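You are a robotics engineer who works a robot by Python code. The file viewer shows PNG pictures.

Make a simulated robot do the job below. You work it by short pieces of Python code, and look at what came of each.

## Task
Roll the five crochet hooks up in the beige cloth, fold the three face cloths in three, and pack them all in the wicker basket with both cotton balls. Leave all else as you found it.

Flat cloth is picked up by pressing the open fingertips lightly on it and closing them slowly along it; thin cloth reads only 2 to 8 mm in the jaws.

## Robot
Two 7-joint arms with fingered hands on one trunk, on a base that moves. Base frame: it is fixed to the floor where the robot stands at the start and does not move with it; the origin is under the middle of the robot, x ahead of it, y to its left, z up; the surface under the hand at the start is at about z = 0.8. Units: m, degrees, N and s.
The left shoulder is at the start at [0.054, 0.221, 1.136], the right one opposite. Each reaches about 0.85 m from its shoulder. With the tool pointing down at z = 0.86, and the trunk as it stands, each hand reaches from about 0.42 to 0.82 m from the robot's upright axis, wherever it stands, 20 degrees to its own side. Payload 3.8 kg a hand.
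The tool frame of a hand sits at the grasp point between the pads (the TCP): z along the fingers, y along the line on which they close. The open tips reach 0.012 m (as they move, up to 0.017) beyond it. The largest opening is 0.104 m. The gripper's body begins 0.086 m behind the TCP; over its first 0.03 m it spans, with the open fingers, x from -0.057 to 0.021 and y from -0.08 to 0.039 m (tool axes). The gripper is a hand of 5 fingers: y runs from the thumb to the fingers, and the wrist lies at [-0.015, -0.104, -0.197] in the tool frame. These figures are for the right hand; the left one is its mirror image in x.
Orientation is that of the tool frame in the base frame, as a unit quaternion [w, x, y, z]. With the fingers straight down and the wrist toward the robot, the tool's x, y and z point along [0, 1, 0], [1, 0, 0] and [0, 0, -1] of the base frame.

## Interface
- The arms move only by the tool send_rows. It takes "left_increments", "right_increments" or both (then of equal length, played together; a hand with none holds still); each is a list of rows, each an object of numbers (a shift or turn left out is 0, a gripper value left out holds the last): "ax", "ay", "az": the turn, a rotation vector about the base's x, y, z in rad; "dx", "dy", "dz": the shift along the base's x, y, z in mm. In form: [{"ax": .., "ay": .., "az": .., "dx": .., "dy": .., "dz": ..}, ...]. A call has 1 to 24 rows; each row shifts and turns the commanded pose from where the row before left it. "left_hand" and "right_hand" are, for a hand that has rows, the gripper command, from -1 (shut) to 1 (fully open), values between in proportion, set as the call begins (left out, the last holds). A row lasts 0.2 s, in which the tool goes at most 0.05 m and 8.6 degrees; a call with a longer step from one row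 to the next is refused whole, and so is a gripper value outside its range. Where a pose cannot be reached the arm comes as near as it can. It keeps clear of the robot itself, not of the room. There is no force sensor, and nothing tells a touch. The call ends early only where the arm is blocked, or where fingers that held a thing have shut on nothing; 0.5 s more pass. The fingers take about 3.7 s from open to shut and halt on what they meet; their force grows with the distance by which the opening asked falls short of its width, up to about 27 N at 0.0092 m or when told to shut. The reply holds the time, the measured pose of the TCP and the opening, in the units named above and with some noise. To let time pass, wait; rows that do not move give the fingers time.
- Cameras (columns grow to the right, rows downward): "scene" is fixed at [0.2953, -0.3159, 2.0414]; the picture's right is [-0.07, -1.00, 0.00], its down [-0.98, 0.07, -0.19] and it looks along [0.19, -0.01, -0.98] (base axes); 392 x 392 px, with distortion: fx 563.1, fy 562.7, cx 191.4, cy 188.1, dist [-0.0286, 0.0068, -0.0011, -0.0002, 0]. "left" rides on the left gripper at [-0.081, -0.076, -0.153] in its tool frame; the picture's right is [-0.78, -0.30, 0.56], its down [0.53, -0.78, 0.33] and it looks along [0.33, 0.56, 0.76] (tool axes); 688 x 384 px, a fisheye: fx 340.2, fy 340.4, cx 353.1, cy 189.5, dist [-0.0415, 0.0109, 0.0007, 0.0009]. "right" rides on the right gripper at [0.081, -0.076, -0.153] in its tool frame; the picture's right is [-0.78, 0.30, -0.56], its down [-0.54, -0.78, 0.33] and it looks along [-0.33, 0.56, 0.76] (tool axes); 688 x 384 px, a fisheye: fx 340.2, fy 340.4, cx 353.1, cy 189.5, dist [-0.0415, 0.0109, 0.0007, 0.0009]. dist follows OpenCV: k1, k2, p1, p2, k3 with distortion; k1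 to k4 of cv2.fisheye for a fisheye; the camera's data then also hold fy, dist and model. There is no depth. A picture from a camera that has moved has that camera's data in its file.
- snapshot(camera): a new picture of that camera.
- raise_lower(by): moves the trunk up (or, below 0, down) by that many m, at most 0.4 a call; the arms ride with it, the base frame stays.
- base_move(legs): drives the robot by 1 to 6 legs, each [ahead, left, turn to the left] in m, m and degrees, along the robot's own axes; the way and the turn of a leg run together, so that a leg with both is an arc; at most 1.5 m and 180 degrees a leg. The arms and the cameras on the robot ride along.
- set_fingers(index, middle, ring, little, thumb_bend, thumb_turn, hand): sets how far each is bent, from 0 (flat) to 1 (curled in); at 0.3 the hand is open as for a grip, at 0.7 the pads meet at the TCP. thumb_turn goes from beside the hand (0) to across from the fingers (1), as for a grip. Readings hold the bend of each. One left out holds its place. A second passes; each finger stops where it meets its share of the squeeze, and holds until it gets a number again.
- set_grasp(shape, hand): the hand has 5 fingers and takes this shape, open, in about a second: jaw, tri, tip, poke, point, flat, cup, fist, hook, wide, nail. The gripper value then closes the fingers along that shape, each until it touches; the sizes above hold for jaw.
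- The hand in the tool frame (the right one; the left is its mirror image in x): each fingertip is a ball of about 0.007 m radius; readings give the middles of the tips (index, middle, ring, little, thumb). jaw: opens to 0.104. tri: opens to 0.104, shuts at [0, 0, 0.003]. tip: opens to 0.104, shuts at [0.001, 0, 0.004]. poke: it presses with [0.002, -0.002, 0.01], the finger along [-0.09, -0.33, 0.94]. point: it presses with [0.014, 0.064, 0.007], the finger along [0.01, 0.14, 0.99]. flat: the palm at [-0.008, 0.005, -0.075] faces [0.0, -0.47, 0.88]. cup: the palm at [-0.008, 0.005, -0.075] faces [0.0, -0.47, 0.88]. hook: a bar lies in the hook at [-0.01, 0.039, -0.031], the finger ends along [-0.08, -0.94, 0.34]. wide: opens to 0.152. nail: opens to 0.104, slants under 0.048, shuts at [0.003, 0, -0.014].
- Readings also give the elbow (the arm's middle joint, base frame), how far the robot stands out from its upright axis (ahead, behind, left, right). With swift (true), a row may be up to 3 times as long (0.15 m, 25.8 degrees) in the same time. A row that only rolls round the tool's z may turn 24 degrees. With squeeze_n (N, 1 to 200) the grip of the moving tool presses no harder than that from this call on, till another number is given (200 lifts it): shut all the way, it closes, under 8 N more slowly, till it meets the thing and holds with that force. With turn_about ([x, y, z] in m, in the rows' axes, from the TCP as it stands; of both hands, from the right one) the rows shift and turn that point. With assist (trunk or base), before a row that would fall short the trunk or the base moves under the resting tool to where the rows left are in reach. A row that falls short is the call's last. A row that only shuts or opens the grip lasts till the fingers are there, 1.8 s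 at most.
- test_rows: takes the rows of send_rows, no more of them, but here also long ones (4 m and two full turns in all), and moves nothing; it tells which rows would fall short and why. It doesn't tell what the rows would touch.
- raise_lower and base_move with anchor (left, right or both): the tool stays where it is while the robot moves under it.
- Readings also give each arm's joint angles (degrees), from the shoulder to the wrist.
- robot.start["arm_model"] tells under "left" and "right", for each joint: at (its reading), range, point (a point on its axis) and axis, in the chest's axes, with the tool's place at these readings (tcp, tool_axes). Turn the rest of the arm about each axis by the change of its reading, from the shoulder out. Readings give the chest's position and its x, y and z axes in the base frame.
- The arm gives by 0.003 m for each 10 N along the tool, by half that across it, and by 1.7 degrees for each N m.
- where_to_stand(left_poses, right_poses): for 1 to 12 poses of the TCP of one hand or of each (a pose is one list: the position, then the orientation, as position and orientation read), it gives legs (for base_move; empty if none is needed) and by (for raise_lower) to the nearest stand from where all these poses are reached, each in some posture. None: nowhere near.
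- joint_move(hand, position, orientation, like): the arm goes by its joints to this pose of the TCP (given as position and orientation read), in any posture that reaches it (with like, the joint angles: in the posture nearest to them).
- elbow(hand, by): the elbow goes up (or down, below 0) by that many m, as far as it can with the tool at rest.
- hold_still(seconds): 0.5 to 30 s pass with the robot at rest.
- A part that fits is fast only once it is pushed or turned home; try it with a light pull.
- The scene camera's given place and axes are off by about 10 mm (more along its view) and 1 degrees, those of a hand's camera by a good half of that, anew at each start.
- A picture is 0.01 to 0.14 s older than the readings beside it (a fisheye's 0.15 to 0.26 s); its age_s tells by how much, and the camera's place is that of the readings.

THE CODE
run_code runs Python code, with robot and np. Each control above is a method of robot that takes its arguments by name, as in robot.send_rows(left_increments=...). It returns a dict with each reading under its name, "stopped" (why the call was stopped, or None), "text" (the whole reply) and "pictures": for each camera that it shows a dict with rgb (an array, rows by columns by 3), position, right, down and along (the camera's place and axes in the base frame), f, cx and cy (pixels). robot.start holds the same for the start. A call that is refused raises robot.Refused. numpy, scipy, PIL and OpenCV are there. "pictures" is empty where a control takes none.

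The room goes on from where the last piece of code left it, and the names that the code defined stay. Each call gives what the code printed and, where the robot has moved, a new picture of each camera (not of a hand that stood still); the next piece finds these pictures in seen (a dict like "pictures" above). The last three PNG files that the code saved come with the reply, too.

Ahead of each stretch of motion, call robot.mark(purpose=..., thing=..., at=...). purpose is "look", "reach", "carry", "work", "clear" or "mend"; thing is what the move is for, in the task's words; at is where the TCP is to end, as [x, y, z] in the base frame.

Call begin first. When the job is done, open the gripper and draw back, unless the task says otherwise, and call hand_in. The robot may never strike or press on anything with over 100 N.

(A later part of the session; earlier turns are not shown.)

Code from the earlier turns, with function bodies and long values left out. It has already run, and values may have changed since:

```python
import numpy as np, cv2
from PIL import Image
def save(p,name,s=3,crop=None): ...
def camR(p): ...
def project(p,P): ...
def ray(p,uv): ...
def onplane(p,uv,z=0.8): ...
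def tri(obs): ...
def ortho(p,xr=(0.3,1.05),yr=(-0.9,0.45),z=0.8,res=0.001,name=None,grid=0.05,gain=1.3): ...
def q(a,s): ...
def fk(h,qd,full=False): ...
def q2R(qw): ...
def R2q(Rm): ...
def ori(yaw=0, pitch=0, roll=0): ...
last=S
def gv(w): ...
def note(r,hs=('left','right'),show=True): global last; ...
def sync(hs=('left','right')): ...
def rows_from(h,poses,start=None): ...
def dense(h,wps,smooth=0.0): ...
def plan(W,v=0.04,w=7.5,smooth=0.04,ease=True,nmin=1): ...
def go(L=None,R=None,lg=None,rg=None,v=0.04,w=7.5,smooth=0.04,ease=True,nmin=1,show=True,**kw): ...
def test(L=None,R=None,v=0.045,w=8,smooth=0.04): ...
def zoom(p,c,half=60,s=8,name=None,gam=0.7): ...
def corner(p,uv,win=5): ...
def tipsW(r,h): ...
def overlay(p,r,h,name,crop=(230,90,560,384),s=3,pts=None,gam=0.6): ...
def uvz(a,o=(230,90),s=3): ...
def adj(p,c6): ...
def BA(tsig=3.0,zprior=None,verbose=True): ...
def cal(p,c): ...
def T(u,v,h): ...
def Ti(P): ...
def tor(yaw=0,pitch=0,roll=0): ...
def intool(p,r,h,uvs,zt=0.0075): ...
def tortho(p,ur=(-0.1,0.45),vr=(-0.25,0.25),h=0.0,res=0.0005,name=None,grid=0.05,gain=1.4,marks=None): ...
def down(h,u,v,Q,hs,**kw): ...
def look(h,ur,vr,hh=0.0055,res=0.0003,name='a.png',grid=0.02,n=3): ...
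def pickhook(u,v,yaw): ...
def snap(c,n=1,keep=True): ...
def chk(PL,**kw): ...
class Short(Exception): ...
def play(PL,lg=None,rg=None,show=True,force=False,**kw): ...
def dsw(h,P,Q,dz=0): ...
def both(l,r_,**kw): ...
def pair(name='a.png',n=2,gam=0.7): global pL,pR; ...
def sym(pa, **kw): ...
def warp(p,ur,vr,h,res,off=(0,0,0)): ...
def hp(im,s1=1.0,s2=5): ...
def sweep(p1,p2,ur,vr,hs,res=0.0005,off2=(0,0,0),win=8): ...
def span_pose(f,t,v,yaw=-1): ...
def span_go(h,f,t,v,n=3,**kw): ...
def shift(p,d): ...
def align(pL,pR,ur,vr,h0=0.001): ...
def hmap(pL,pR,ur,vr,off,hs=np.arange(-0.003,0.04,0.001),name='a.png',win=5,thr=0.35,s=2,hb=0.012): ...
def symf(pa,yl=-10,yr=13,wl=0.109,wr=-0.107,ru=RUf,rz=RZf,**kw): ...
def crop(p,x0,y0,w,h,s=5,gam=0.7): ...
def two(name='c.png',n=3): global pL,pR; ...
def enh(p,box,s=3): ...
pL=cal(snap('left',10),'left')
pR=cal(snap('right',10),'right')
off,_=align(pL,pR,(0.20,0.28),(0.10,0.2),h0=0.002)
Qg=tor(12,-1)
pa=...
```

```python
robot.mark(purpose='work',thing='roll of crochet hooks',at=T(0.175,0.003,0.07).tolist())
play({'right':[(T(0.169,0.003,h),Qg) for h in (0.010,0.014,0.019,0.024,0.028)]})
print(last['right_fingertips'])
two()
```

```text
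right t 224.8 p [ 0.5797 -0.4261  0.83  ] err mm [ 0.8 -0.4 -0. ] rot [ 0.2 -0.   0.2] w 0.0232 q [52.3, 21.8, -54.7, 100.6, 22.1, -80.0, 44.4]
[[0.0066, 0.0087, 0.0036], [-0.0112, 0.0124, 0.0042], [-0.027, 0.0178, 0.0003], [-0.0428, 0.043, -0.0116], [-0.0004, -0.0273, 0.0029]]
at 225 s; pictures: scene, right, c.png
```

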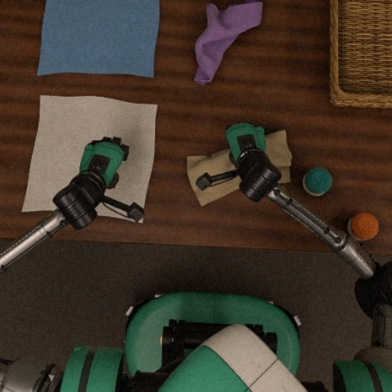

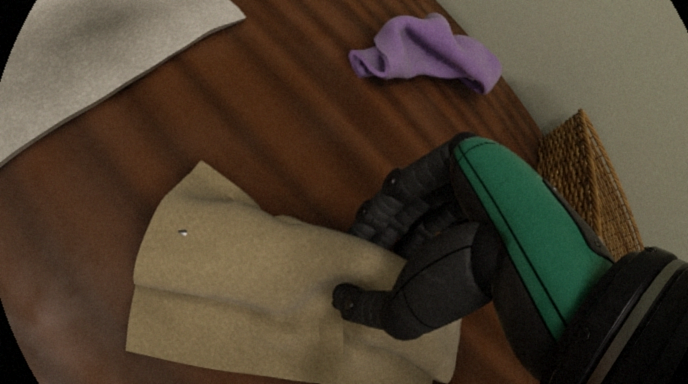

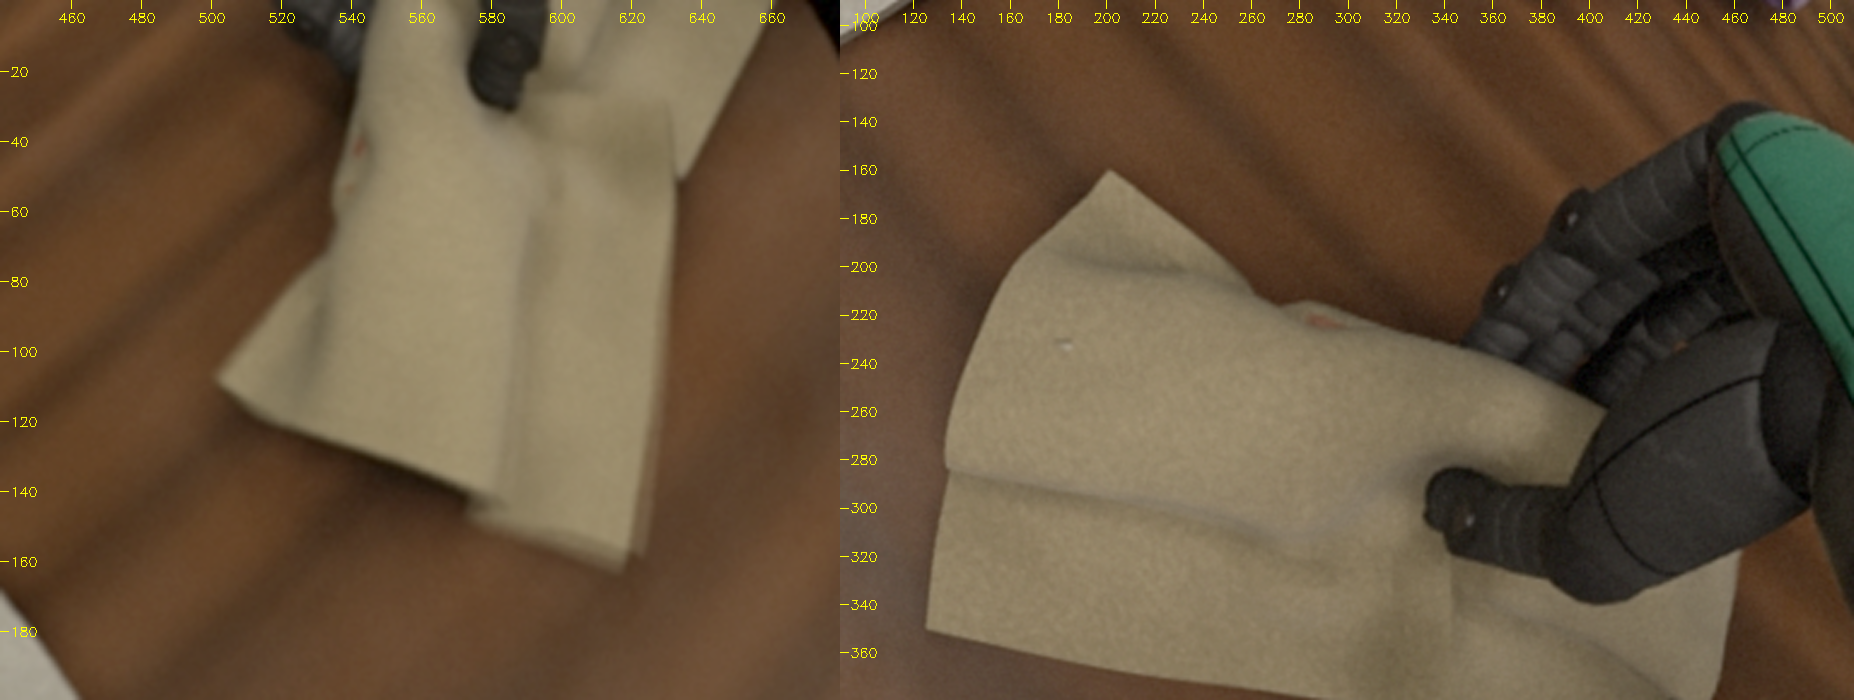

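```python
r=robot.snapshot(camera='scene')
print({k:v for k,v in r.items() if k.startswith('right')} if 'right_position' in r else r['text'][:600])
two()
s=cal(snap('scene',6),'scene'); b=tortho(s,ur=(0.02,0.28),vr=(-0.17,0.17),h=0.015,res=0.0004,grid=0.02,name='s.png')
```

```text
taken
at 230 s; pictures: c.png, s.png
```

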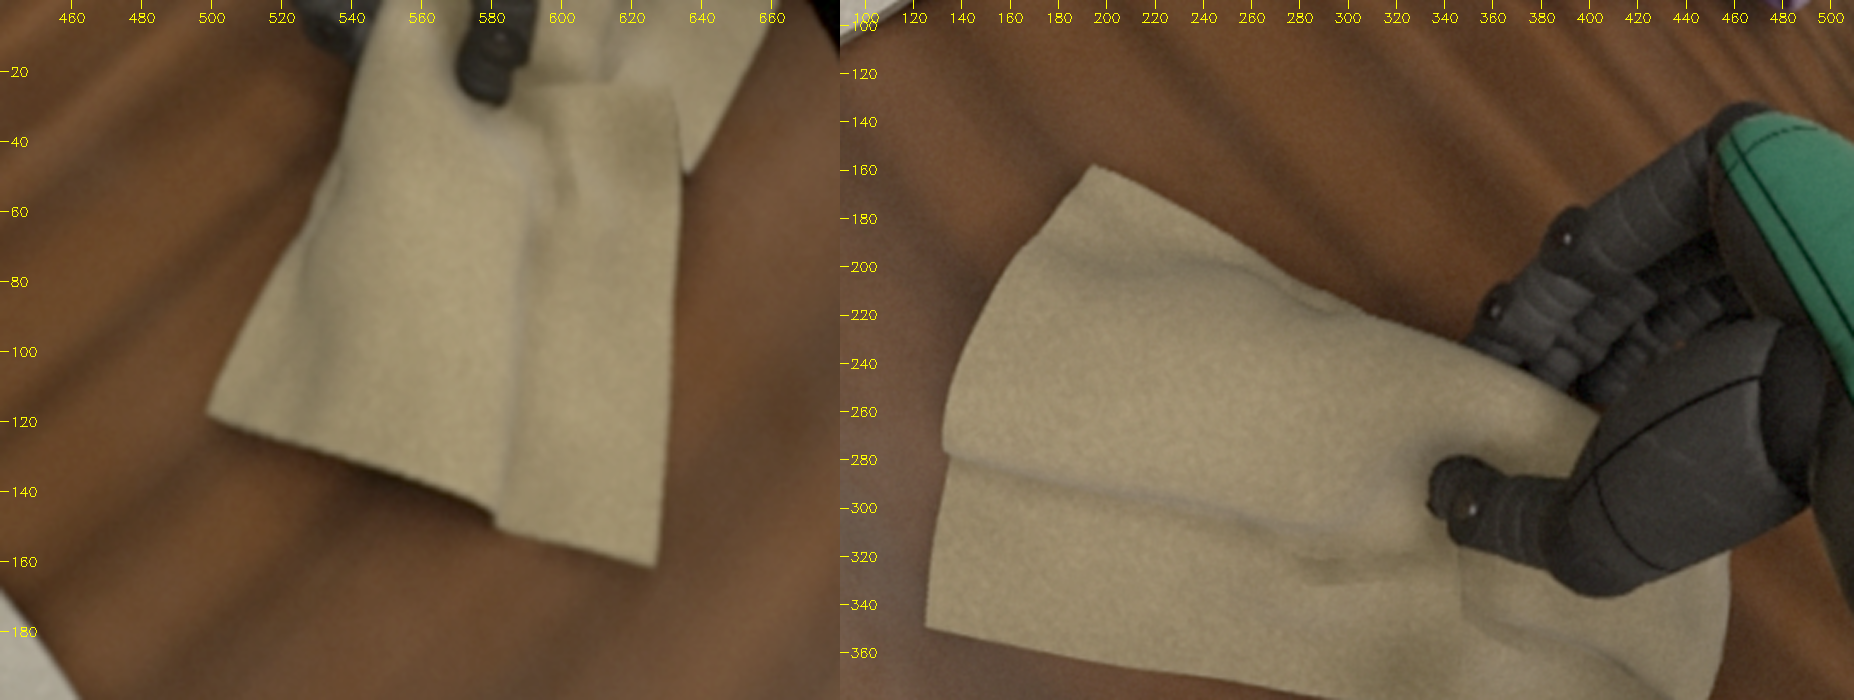

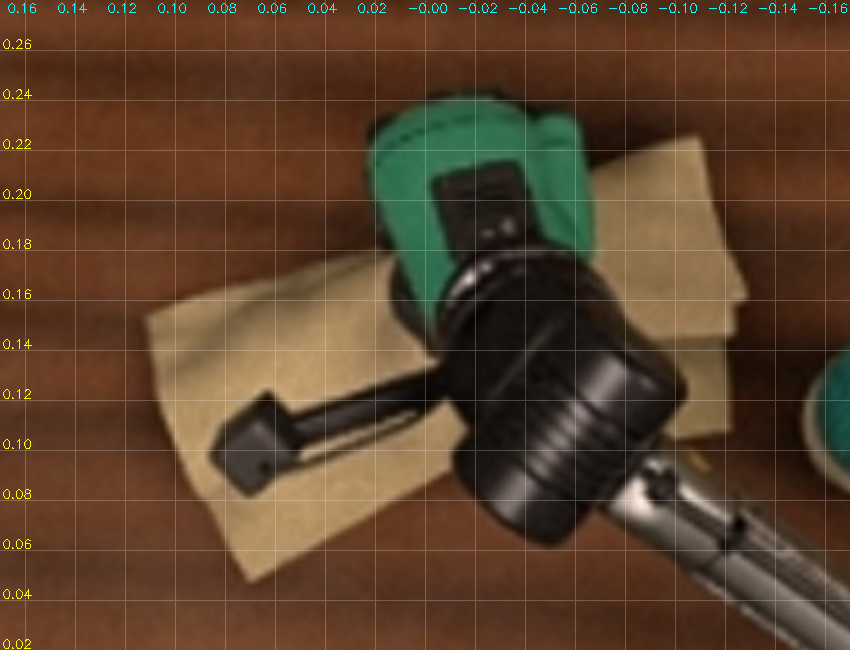

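```python
r=robot.hold_still(seconds=0.5); note(r,('right',),True); print(last['right_fingertips'],last['right_bend'])
pR=cal(snap('right',6),'right'); pL=cal(snap('left',6),'left')
Image.fromarray(np.hstack([enh(pL,(440,0,688,200)),enh(pR,(100,140,480,384))[:600]])).save('e.png')
```

```text
right t 230.5 p [ 0.5796 -0.426   0.8303] err mm [ 0.7 -0.3  0.3] rot [0.1 0.  0.2] w 0.0146 q [52.4, 21.8, -54.7, 100.6, 22.2, -80.0, 44.3]
[[0.0064, 0.0043, 0.0033], [-0.0108, 0.0085, 0.0045], [-0.0264, 0.0185, 0.0006], [-0.0428, 0.043, -0.0116], [0.0, -0.0246, 0.0027]] [0.71, 0.69, 0.62, 0.44, 0.58, 1.0]
at 231 s; pictures: scene, right, e.png
```

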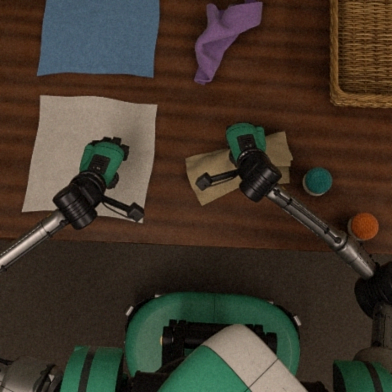

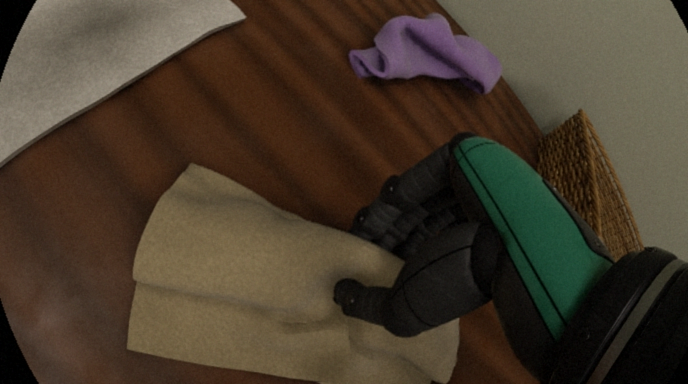

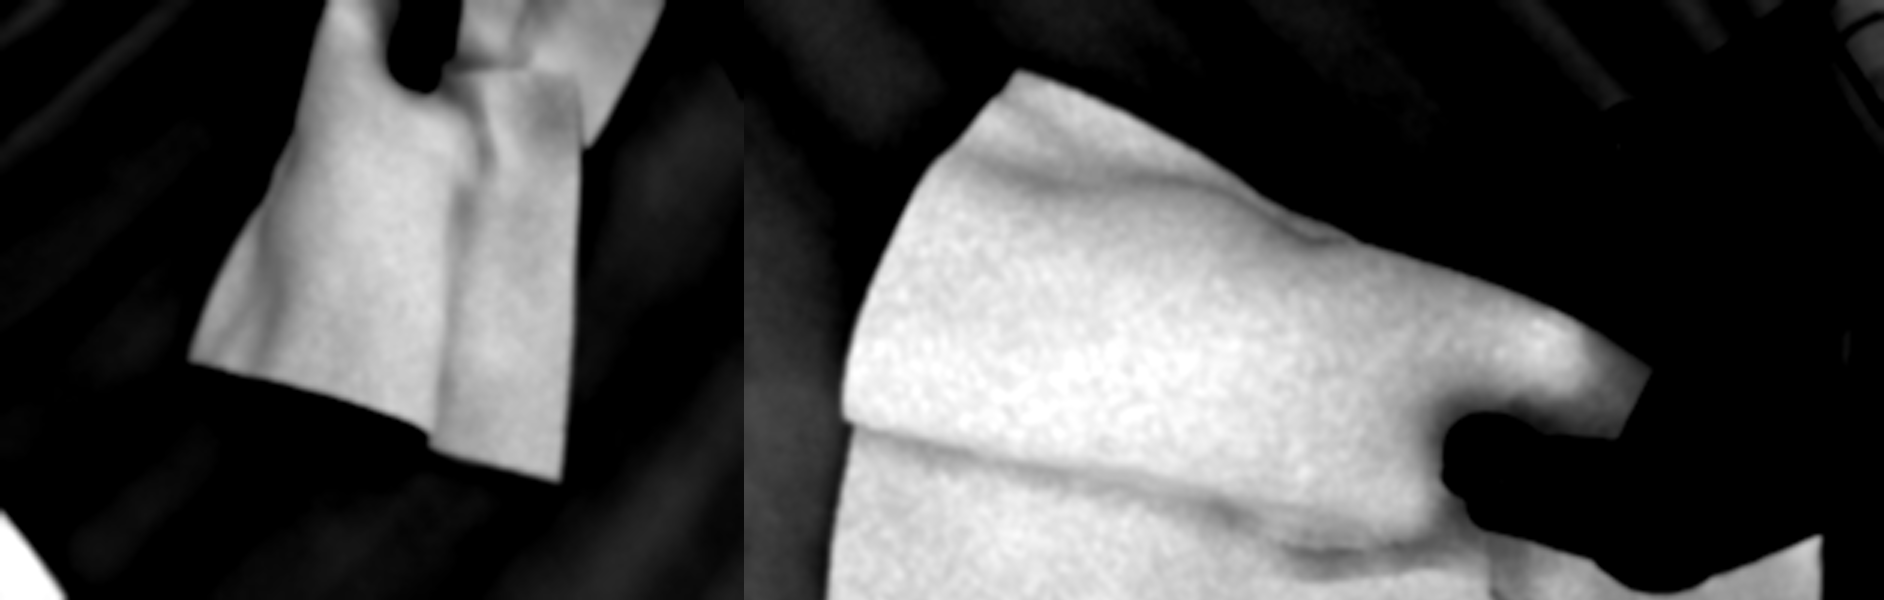

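```python
robot.mark(purpose='mend',thing='roll of crochet hooks',at=T(0.158,0.0,0.04).tolist())
play({'right':[(T(0.168,0.003,h),Qg) for h in (0.024,0.020)]},show=False)
pa=[(0.168,0.003,0.020,12),(0.168,0.003,0.021,12),(0.167,0.003,0.025,12),(0.166,0.002,0.031,13),(0.164,0.001,0.037,14),(0.162,0.0,0.041,15),(0.160,0.0,0.043,16),(0.159,0.0,0.044,17),(0.158,0.0,0.044,18),(0.158,0.0,0.043,18),(0.158,0.0,0.042,18)]
play({'right':[(T(u,v,h),tor(y,-1)) for u,v,h,y in pa]},rg=gv(0.09))
two()
a=tortho(pR,ur=(0.02,0.26),vr=(-0.15,0.15),h=0.005,res=0.0004,grid=0.02,marks=[Ti(t) for t in tipsW(last,'right')])
s=cal(snap('scene',8),'scene'); b=tortho(s,ur=(0.02,0.26),vr=(-0.15,0.15),h=0.012,res=0.0004,grid=0.02)
Image.fromarray(np.hstack([a,b])).save('o.png')
```

```text
right t 234.8 p [ 0.5681 -0.4274  0.8444] err mm [ 0.5 -0.2  0.4] rot [-0.2 -0.1  0.1] w 0.0899 q [52.5, 24.1, -53.6, 104.2, 26.4, -79.9, 39.1]
at 235 s; pictures: scene, right, c.png, o.png
```

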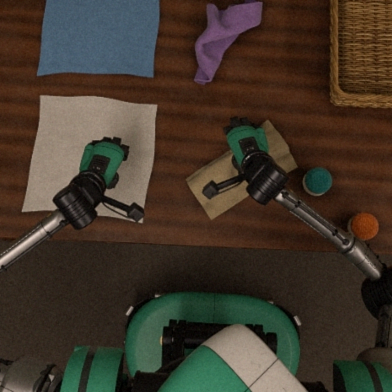

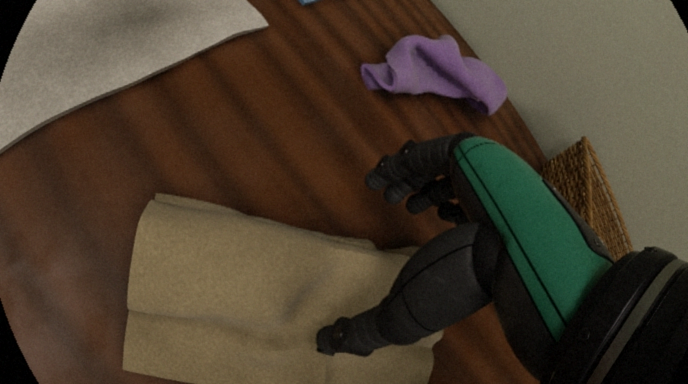

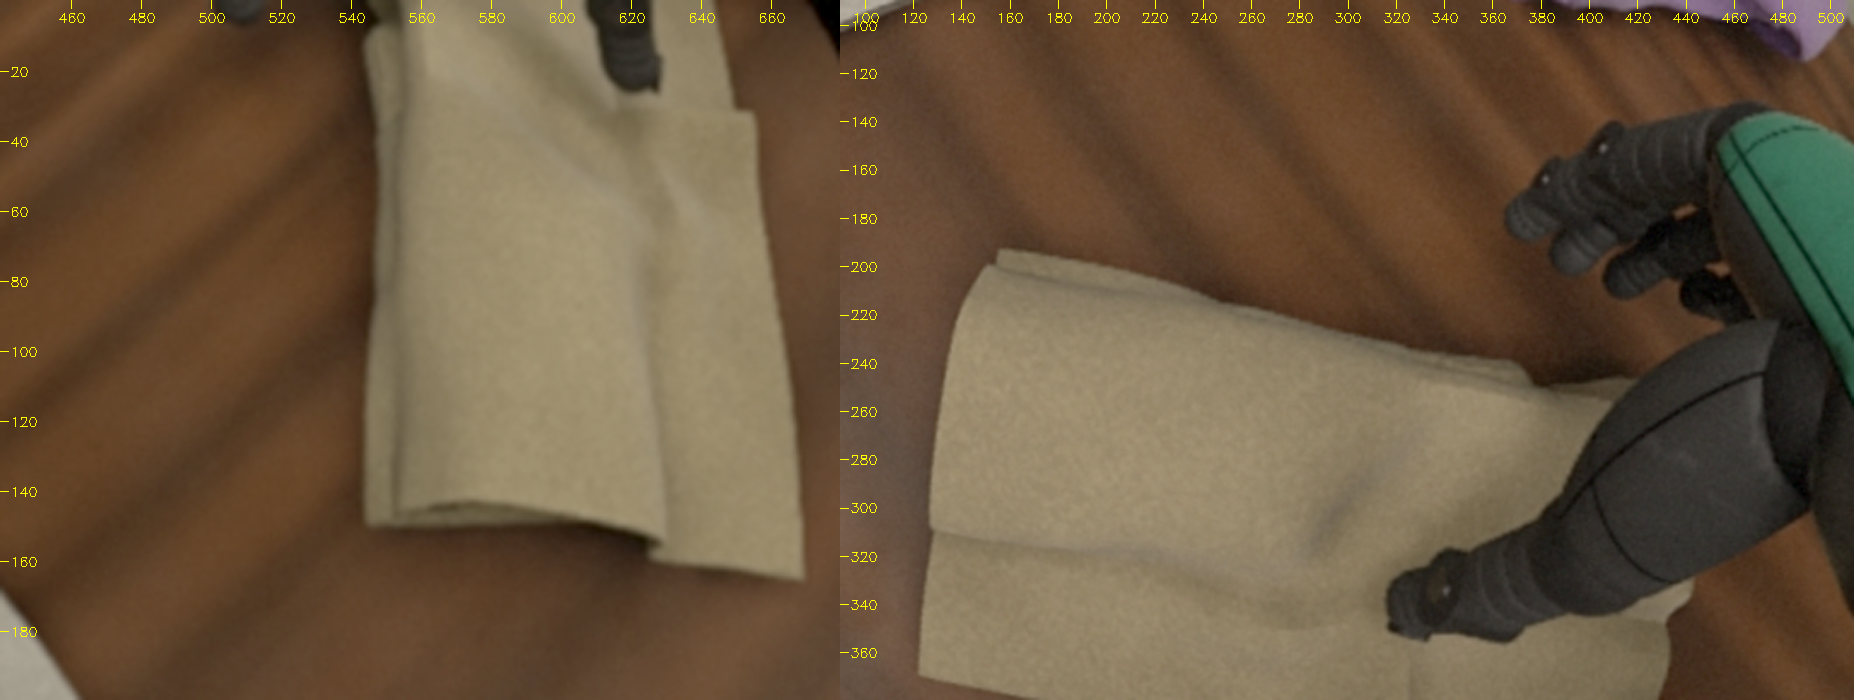

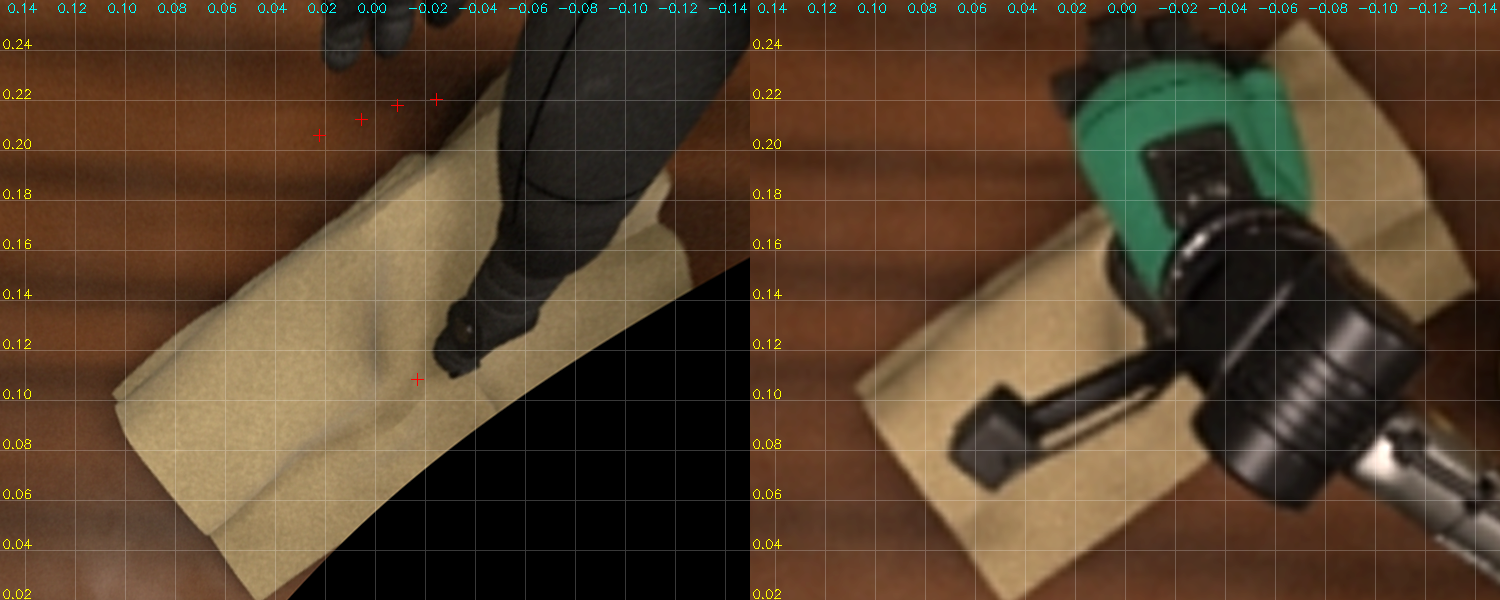

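```python
robot.mark(purpose='mend',thing='roll of crochet hooks',at=T(0.143,-0.006,0.0065).tolist())
pa=[(0.155,-0.001,0.042,22),(0.150,-0.003,0.041,28),(0.146,-0.005,0.037,33),(0.144,-0.006,0.028,36),(0.143,-0.006,0.017,37),(0.143,-0.006,0.010,37),(0.143,-0.006,0.0068,37)]
play({'right':[(T(u,v,h),tor(y,-1)) for u,v,h,y in pa]})
Qg=tor(37,-1)
play({'right':[(T(0.143,-0.006,0.0068),Qg)]*10},rg=gv(0.040),squeeze_n=8)
print(last['right_fingertips'])
two()
```

```text
right t 236.6 p [ 0.5526 -0.4313  0.8088] err mm [ 0.7 -0.2 -0. ] rot [-0.1  0.5 -0.1] w 0.0899 q [49.5, 29.7, -53.7, 103.1, 38.9, -67.4, 18.6]
right t 239.9 p [ 0.5526 -0.4311  0.8088] err mm [ 0.7  0.  -0. ] rot [-0.   0.3  0. ] w 0.0402 q [49.5, 29.7, -53.7, 103.1, 38.9, -67.4, 18.5]
[[0.0057, 0.0238, 0.0037], [-0.0103, 0.0266, 0.0038], [-0.0273, 0.0303, 0.0001], [-0.0432, 0.0198, -0.0126], [-0.0005, -0.0333, 0.0033]]
at 240 s; pictures: scene, right, c.png
```

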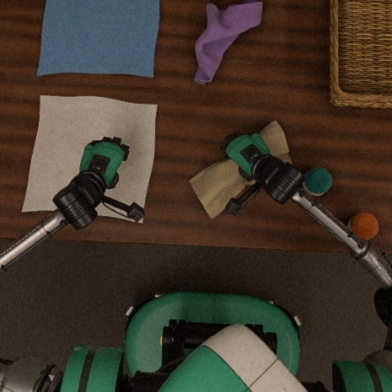

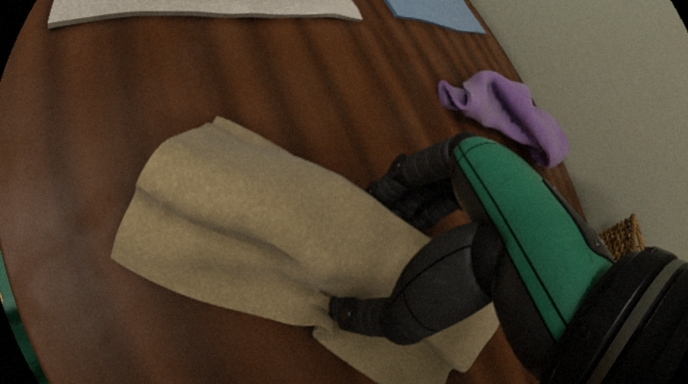

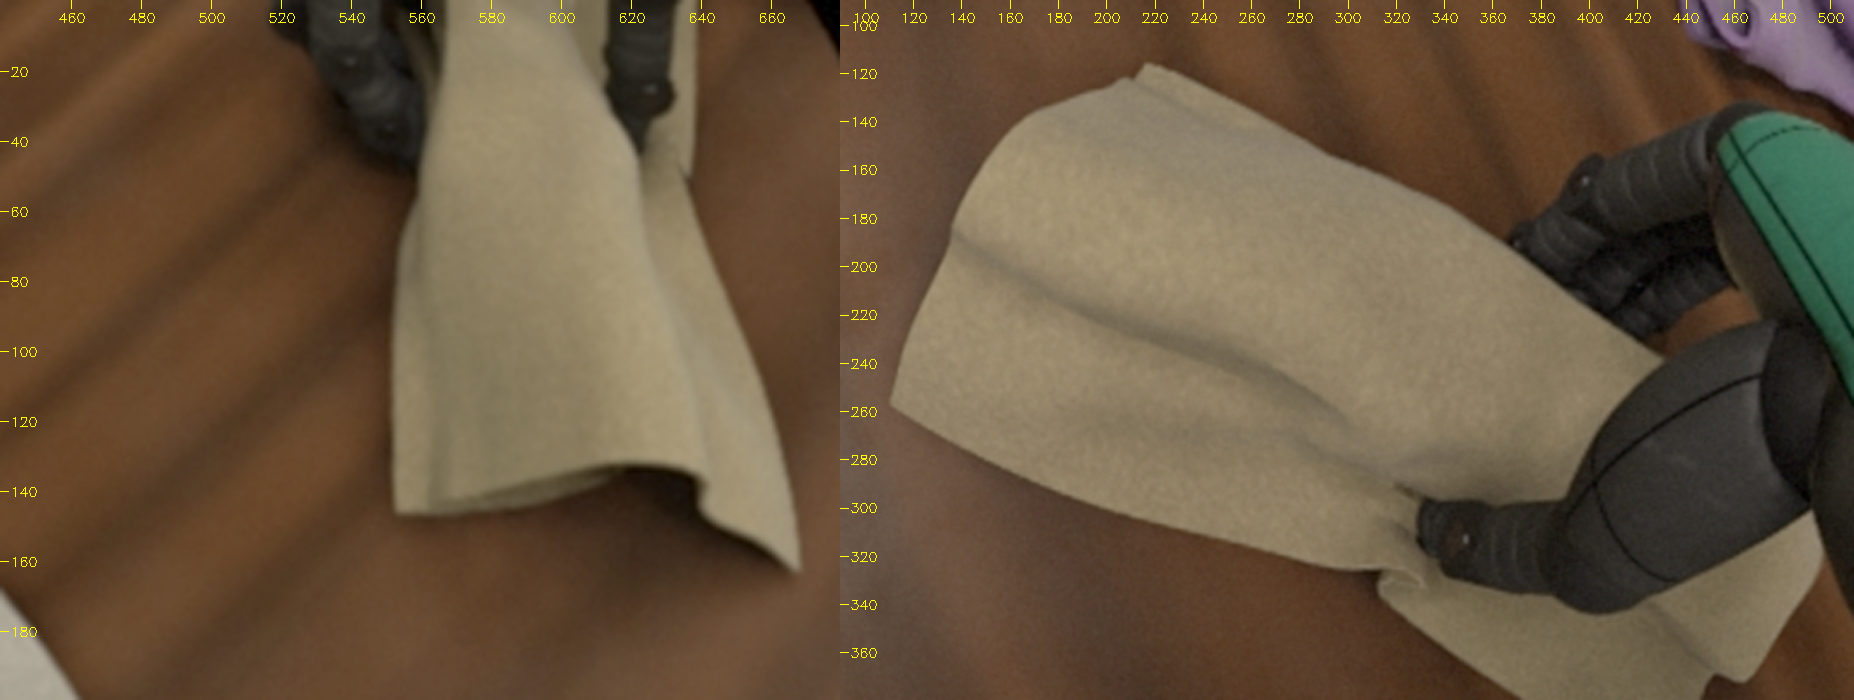

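```python
robot.mark(purpose='mend',thing='roll of crochet hooks',at=T(0.205,0.02,0.0068).tolist())
n=10; tt=(1-np.cos(np.linspace(0,np.pi,n+1)[1:]))/2
play({'right':[(T(0.143+0.062*t,-0.006+0.026*t,0.0068-0.0003*t),tor(37-38*t,-1)) for t in tt]})
print(last['right_fingertips'])
two()
s=cal(snap('scene',6),'scene'); b=tortho(s,ur=(0.06,0.30),vr=(-0.2,0.2),h=0.012,res=0.0004,grid=0.02,name='s.png')
```

```text
right t 242.5 p [ 0.6172 -0.4143  0.8091] err mm [ 0.4 -0.7  0.6] rot [ 0.   0.3 -0.1] w 0.0394 q [53.8, 11.6, -55.0, 86.5, 12.6, -81.9, 53.6]
[[0.0057, 0.0238, 0.0037], [-0.0103, 0.0266, 0.0038], [-0.0273, 0.0303, 0.0001], [-0.0433, 0.0208, -0.011], [-0.0006, -0.0341, 0.0029]]
at 243 s; pictures: scene, right, c.png, s.png
```

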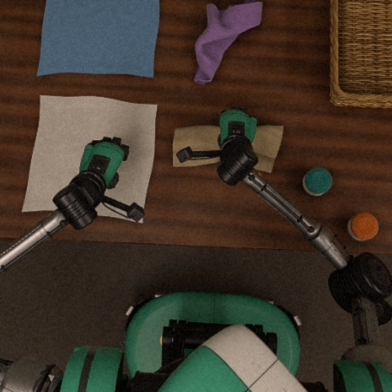

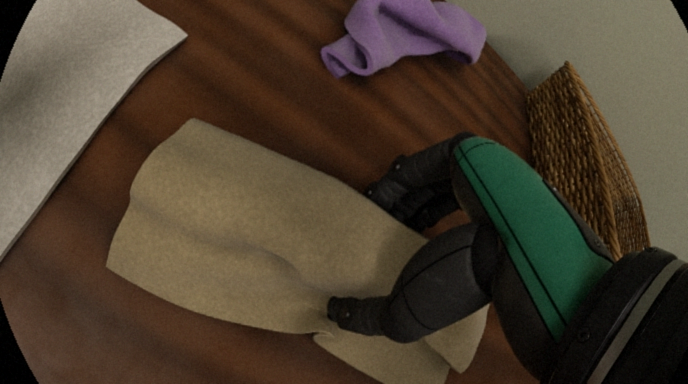

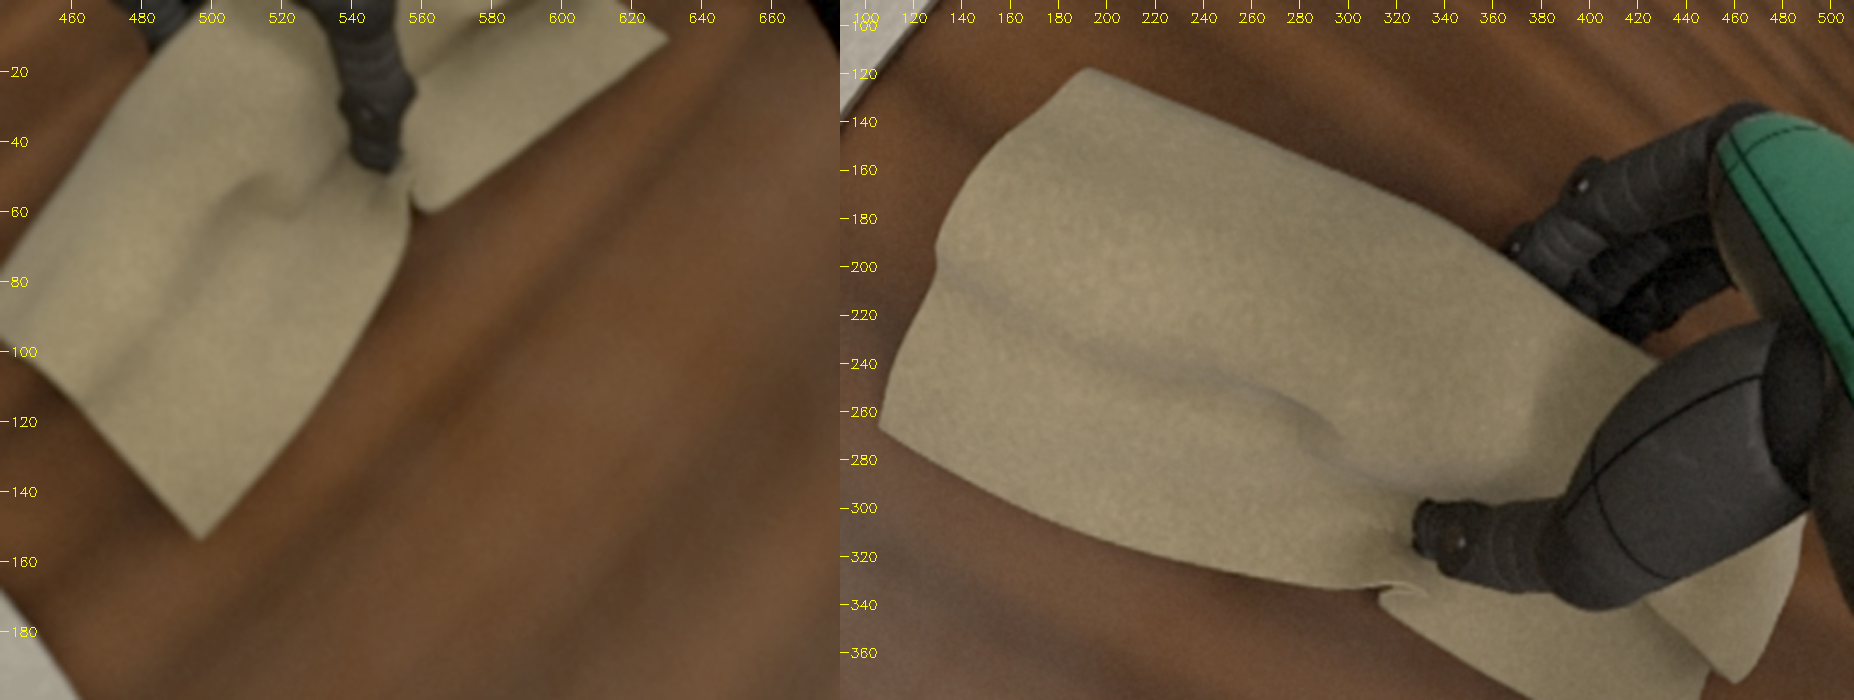

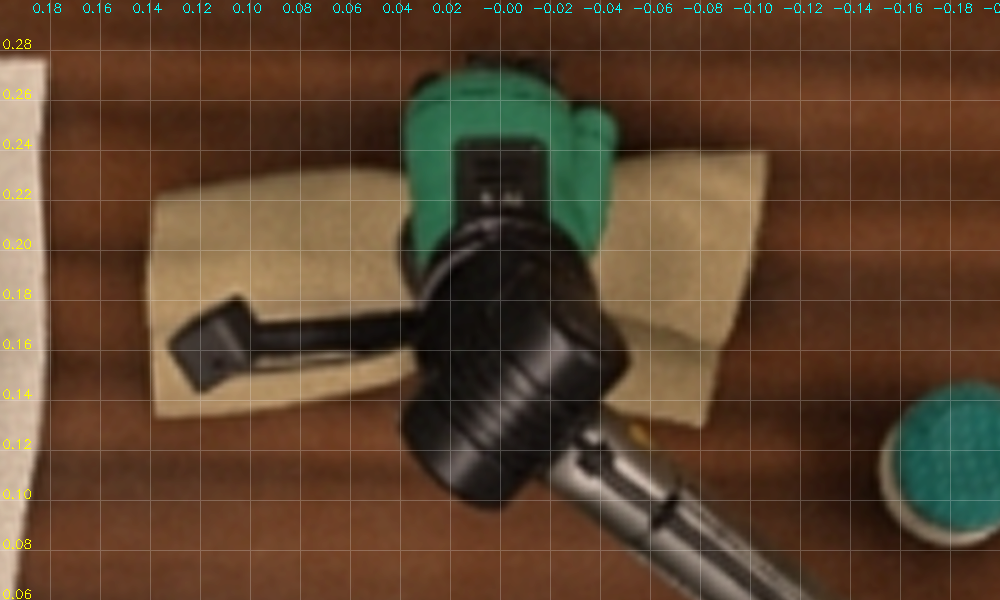

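```python
robot.mark(purpose='mend',thing='beige cloth',at=T(0.148,-0.068,0.04).tolist())
play({'right':[(T(0.205,0.02,h),tor(-1,-1)) for h in (0.0075,0.009,0.012,0.019,0.030,0.043,0.055)]},rg=gv(0.066),squeeze_n=200,show=False)
QL=tor(-8,-1); QR=tor(14,-1)
go(L=[(T(0.13,0.19,0.075),tor(-10,-2)),(T(0.152,0.125,0.048),QL)],R=[(T(0.18,-0.03,0.065),tor(7,-1)),(T(0.146,-0.074,0.045),QR)],lg=gv(0.028),rg=gv(0.028),v=0.025,nmin=7)
pair('pair.png',n=4)
a=tortho(pL,ur=(0.08,0.28),vr=(-0.13,0.17),h=0.004,res=0.0004,grid=0.02,marks=[Ti(t) for t in tipsW(last,'left')])
b=tortho(pR,ur=(0.08,0.28),vr=(-0.13,0.17),h=-0.002,res=0.0004,grid=0.02,marks=[Ti(t) for t in tipsW(last,'right')])
Image.fromarray(np.hstack([a,b])).save('o.png')
```

```text
left t 247.2 p [ 0.579  -0.3023  0.85  ] err mm [ 0.6  0.2 -0. ] rot [0.2 0.1 0.2] w 0.0286 q [73.6, 48.8, -77.1, 113.6, 40.0, -70.3, 60.8]
right t 247.2 p [ 0.5458 -0.4991  0.8478] err mm [ 0.  -0.2  0.8] rot [-0.1  0.  -0.1] w 0.0278 q [45.5, 34.3, -45.5, 113.1, 28.5, -80.6, 38.1]
at 247 s; pictures: scene, right, left, pair.png, o.png
```

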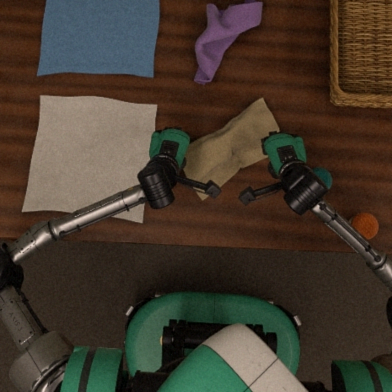

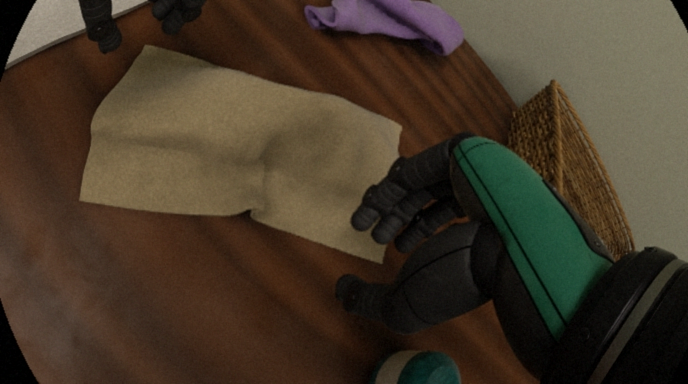

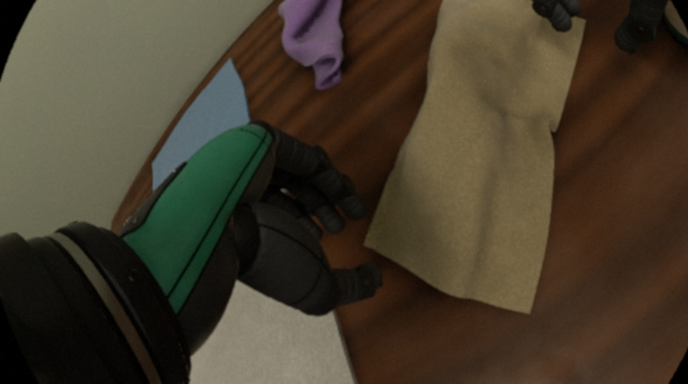

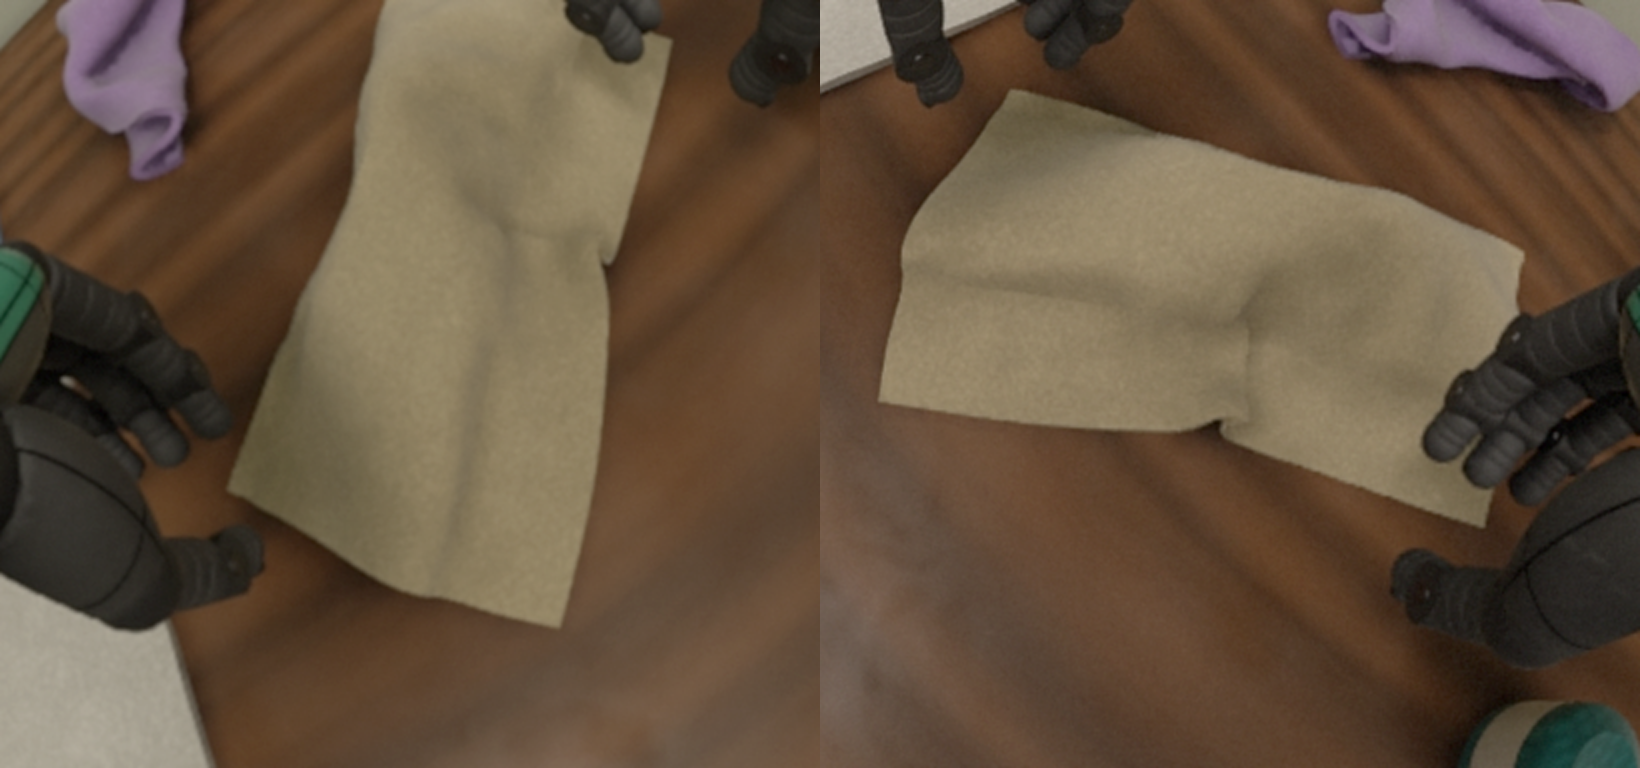

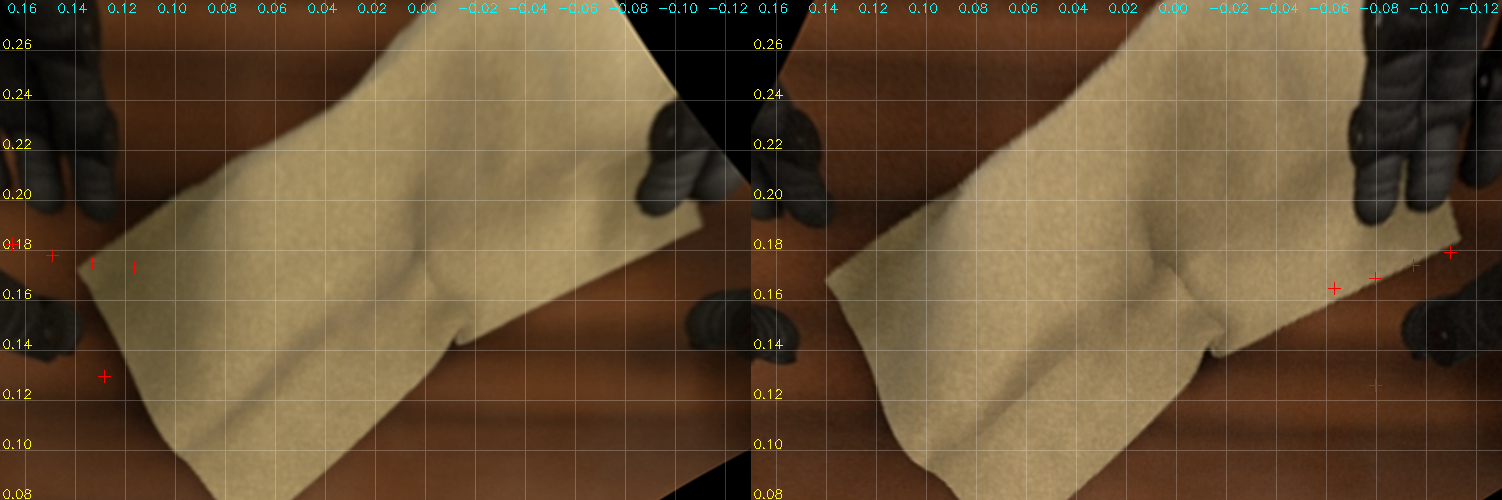

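```python
import time
ims=[]
for i in range(3):
    s=cal(snap('scene',3),'scene'); ims.append(tortho(s,ur=(0.0,0.36),vr=(-0.2,0.2),h=0.012,res=0.0007,grid=0.02)); time.sleep(1.0)
Image.fromarray(np.hstack(ims)).save('s.png')
pair('pair.png',n=3)
```

```text
at 247 s; pictures: s.png, pair.png
```

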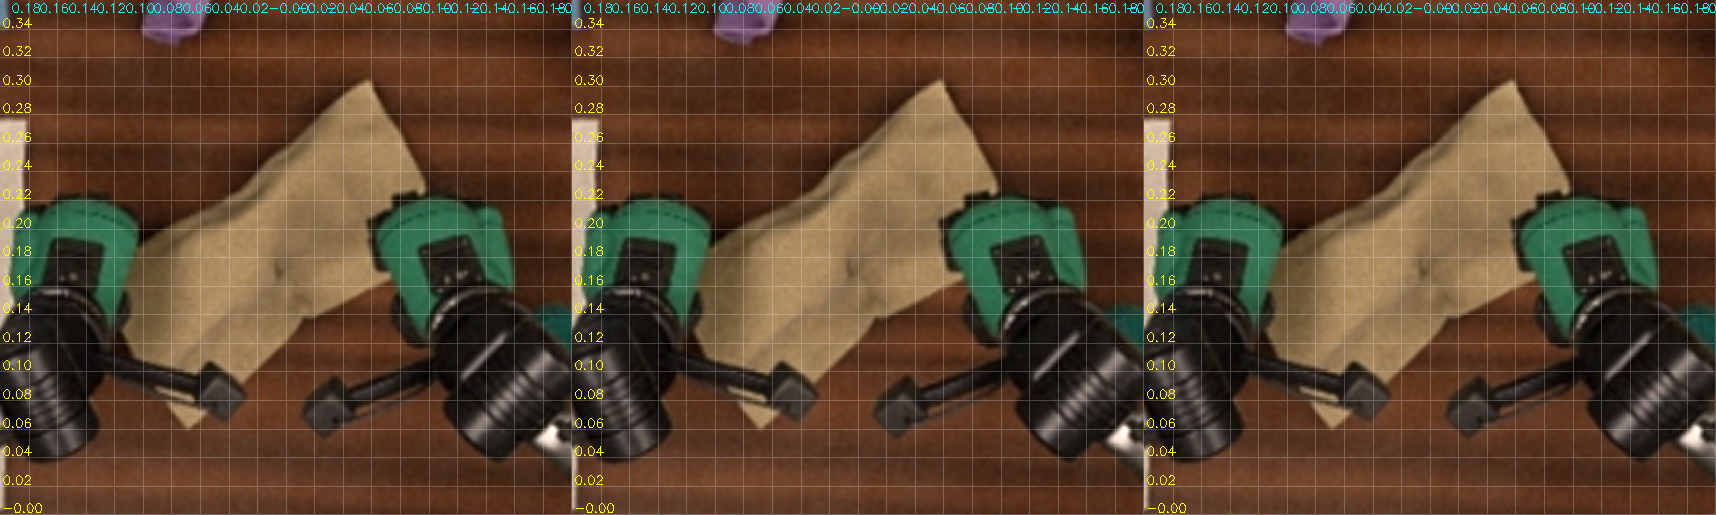

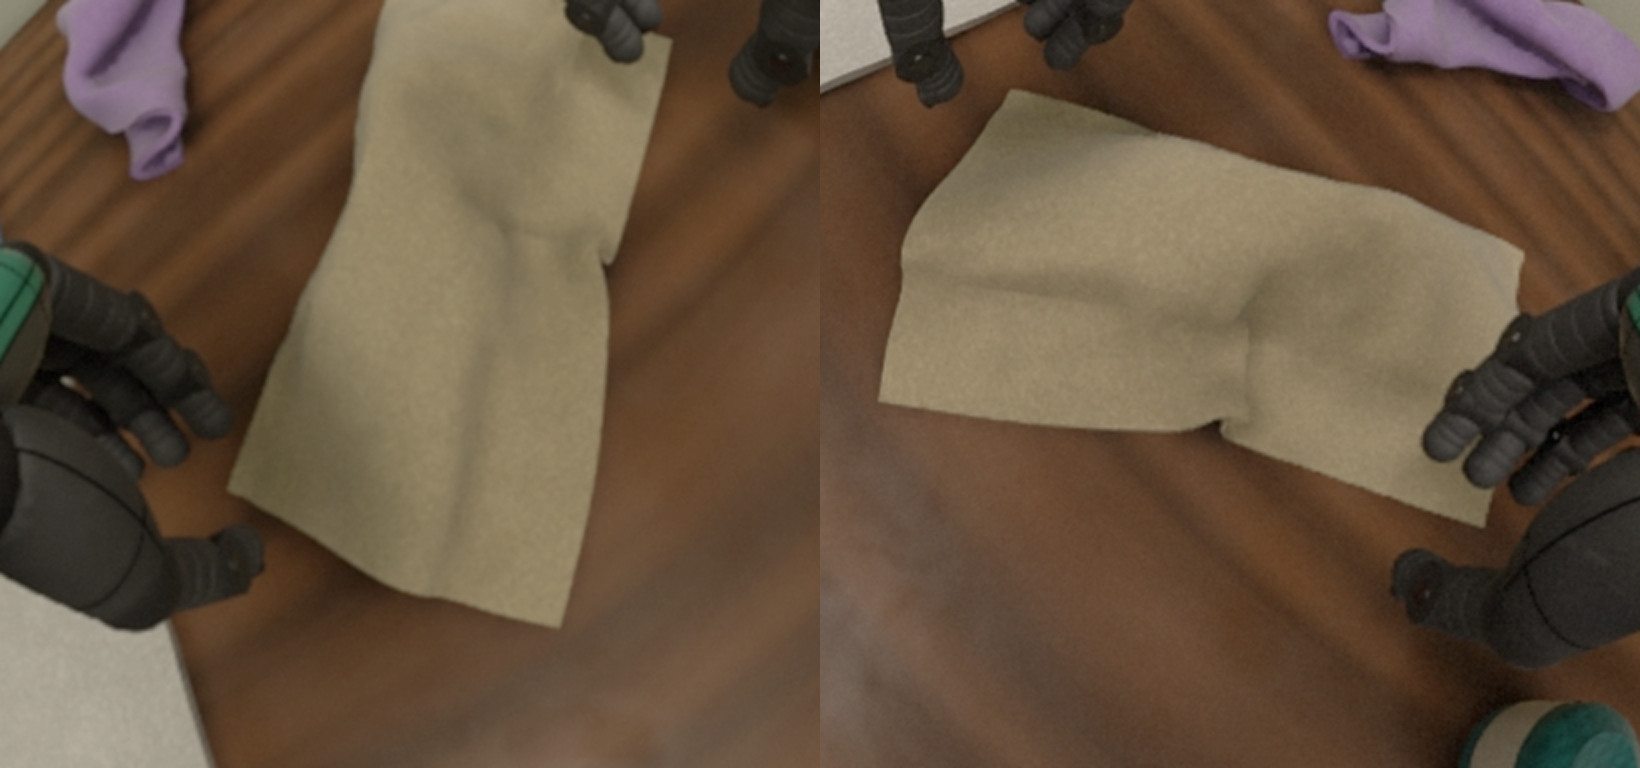

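```python
robot.mark(purpose='mend',thing='beige cloth',at=T(0.199,-0.089,0.03).tolist())
QL=tor(27,-1); QR=tor(43,-1)
go(L=[(T(0.12,0.10,0.06),tor(10,-1)),(T(0.090,0.074,0.036),QL)],R=[(T(0.172,-0.085,0.052),tor(29,-1)),(T(0.197,-0.090,0.030),QR)],v=0.025)
pL=cal(snap('left',4),'left'); pR=cal(snap('right',4),'right')
a=tortho(pL,ur=(0.02,0.20),vr=(-0.04,0.16),h=0.004,res=0.00025,grid=0.02,marks=[Ti(t) for t in tipsW(last,'left')])
b=tortho(pR,ur=(0.11,0.29),vr=(-0.15,0.05),h=-0.003,res=0.00025,grid=0.02,marks=[Ti(t) for t in tipsW(last,'right')])
Image.fromarray(np.hstack([a[:718],b[:718]])).save('o.png')
```

```text
left t 248.9 p [ 0.5102 -0.3441  0.8382] err mm [0.1 0.6 0.2] rot [0.3 0.1 0.2] w 0.0286 q [69.3, 30.8, -79.4, 115.6, 27.8, -106.3, 100.9]
right t 248.9 p [ 0.5947 -0.5223  0.833 ] err mm [ 0.5 -0.7  1. ] rot [ 0.1  0.2 -0.1] w 0.0278 q [52.2, 35.0, -44.8, 93.7, 56.2, -65.6, -4.2]
at 249 s; pictures: scene, right, left, o.png
```

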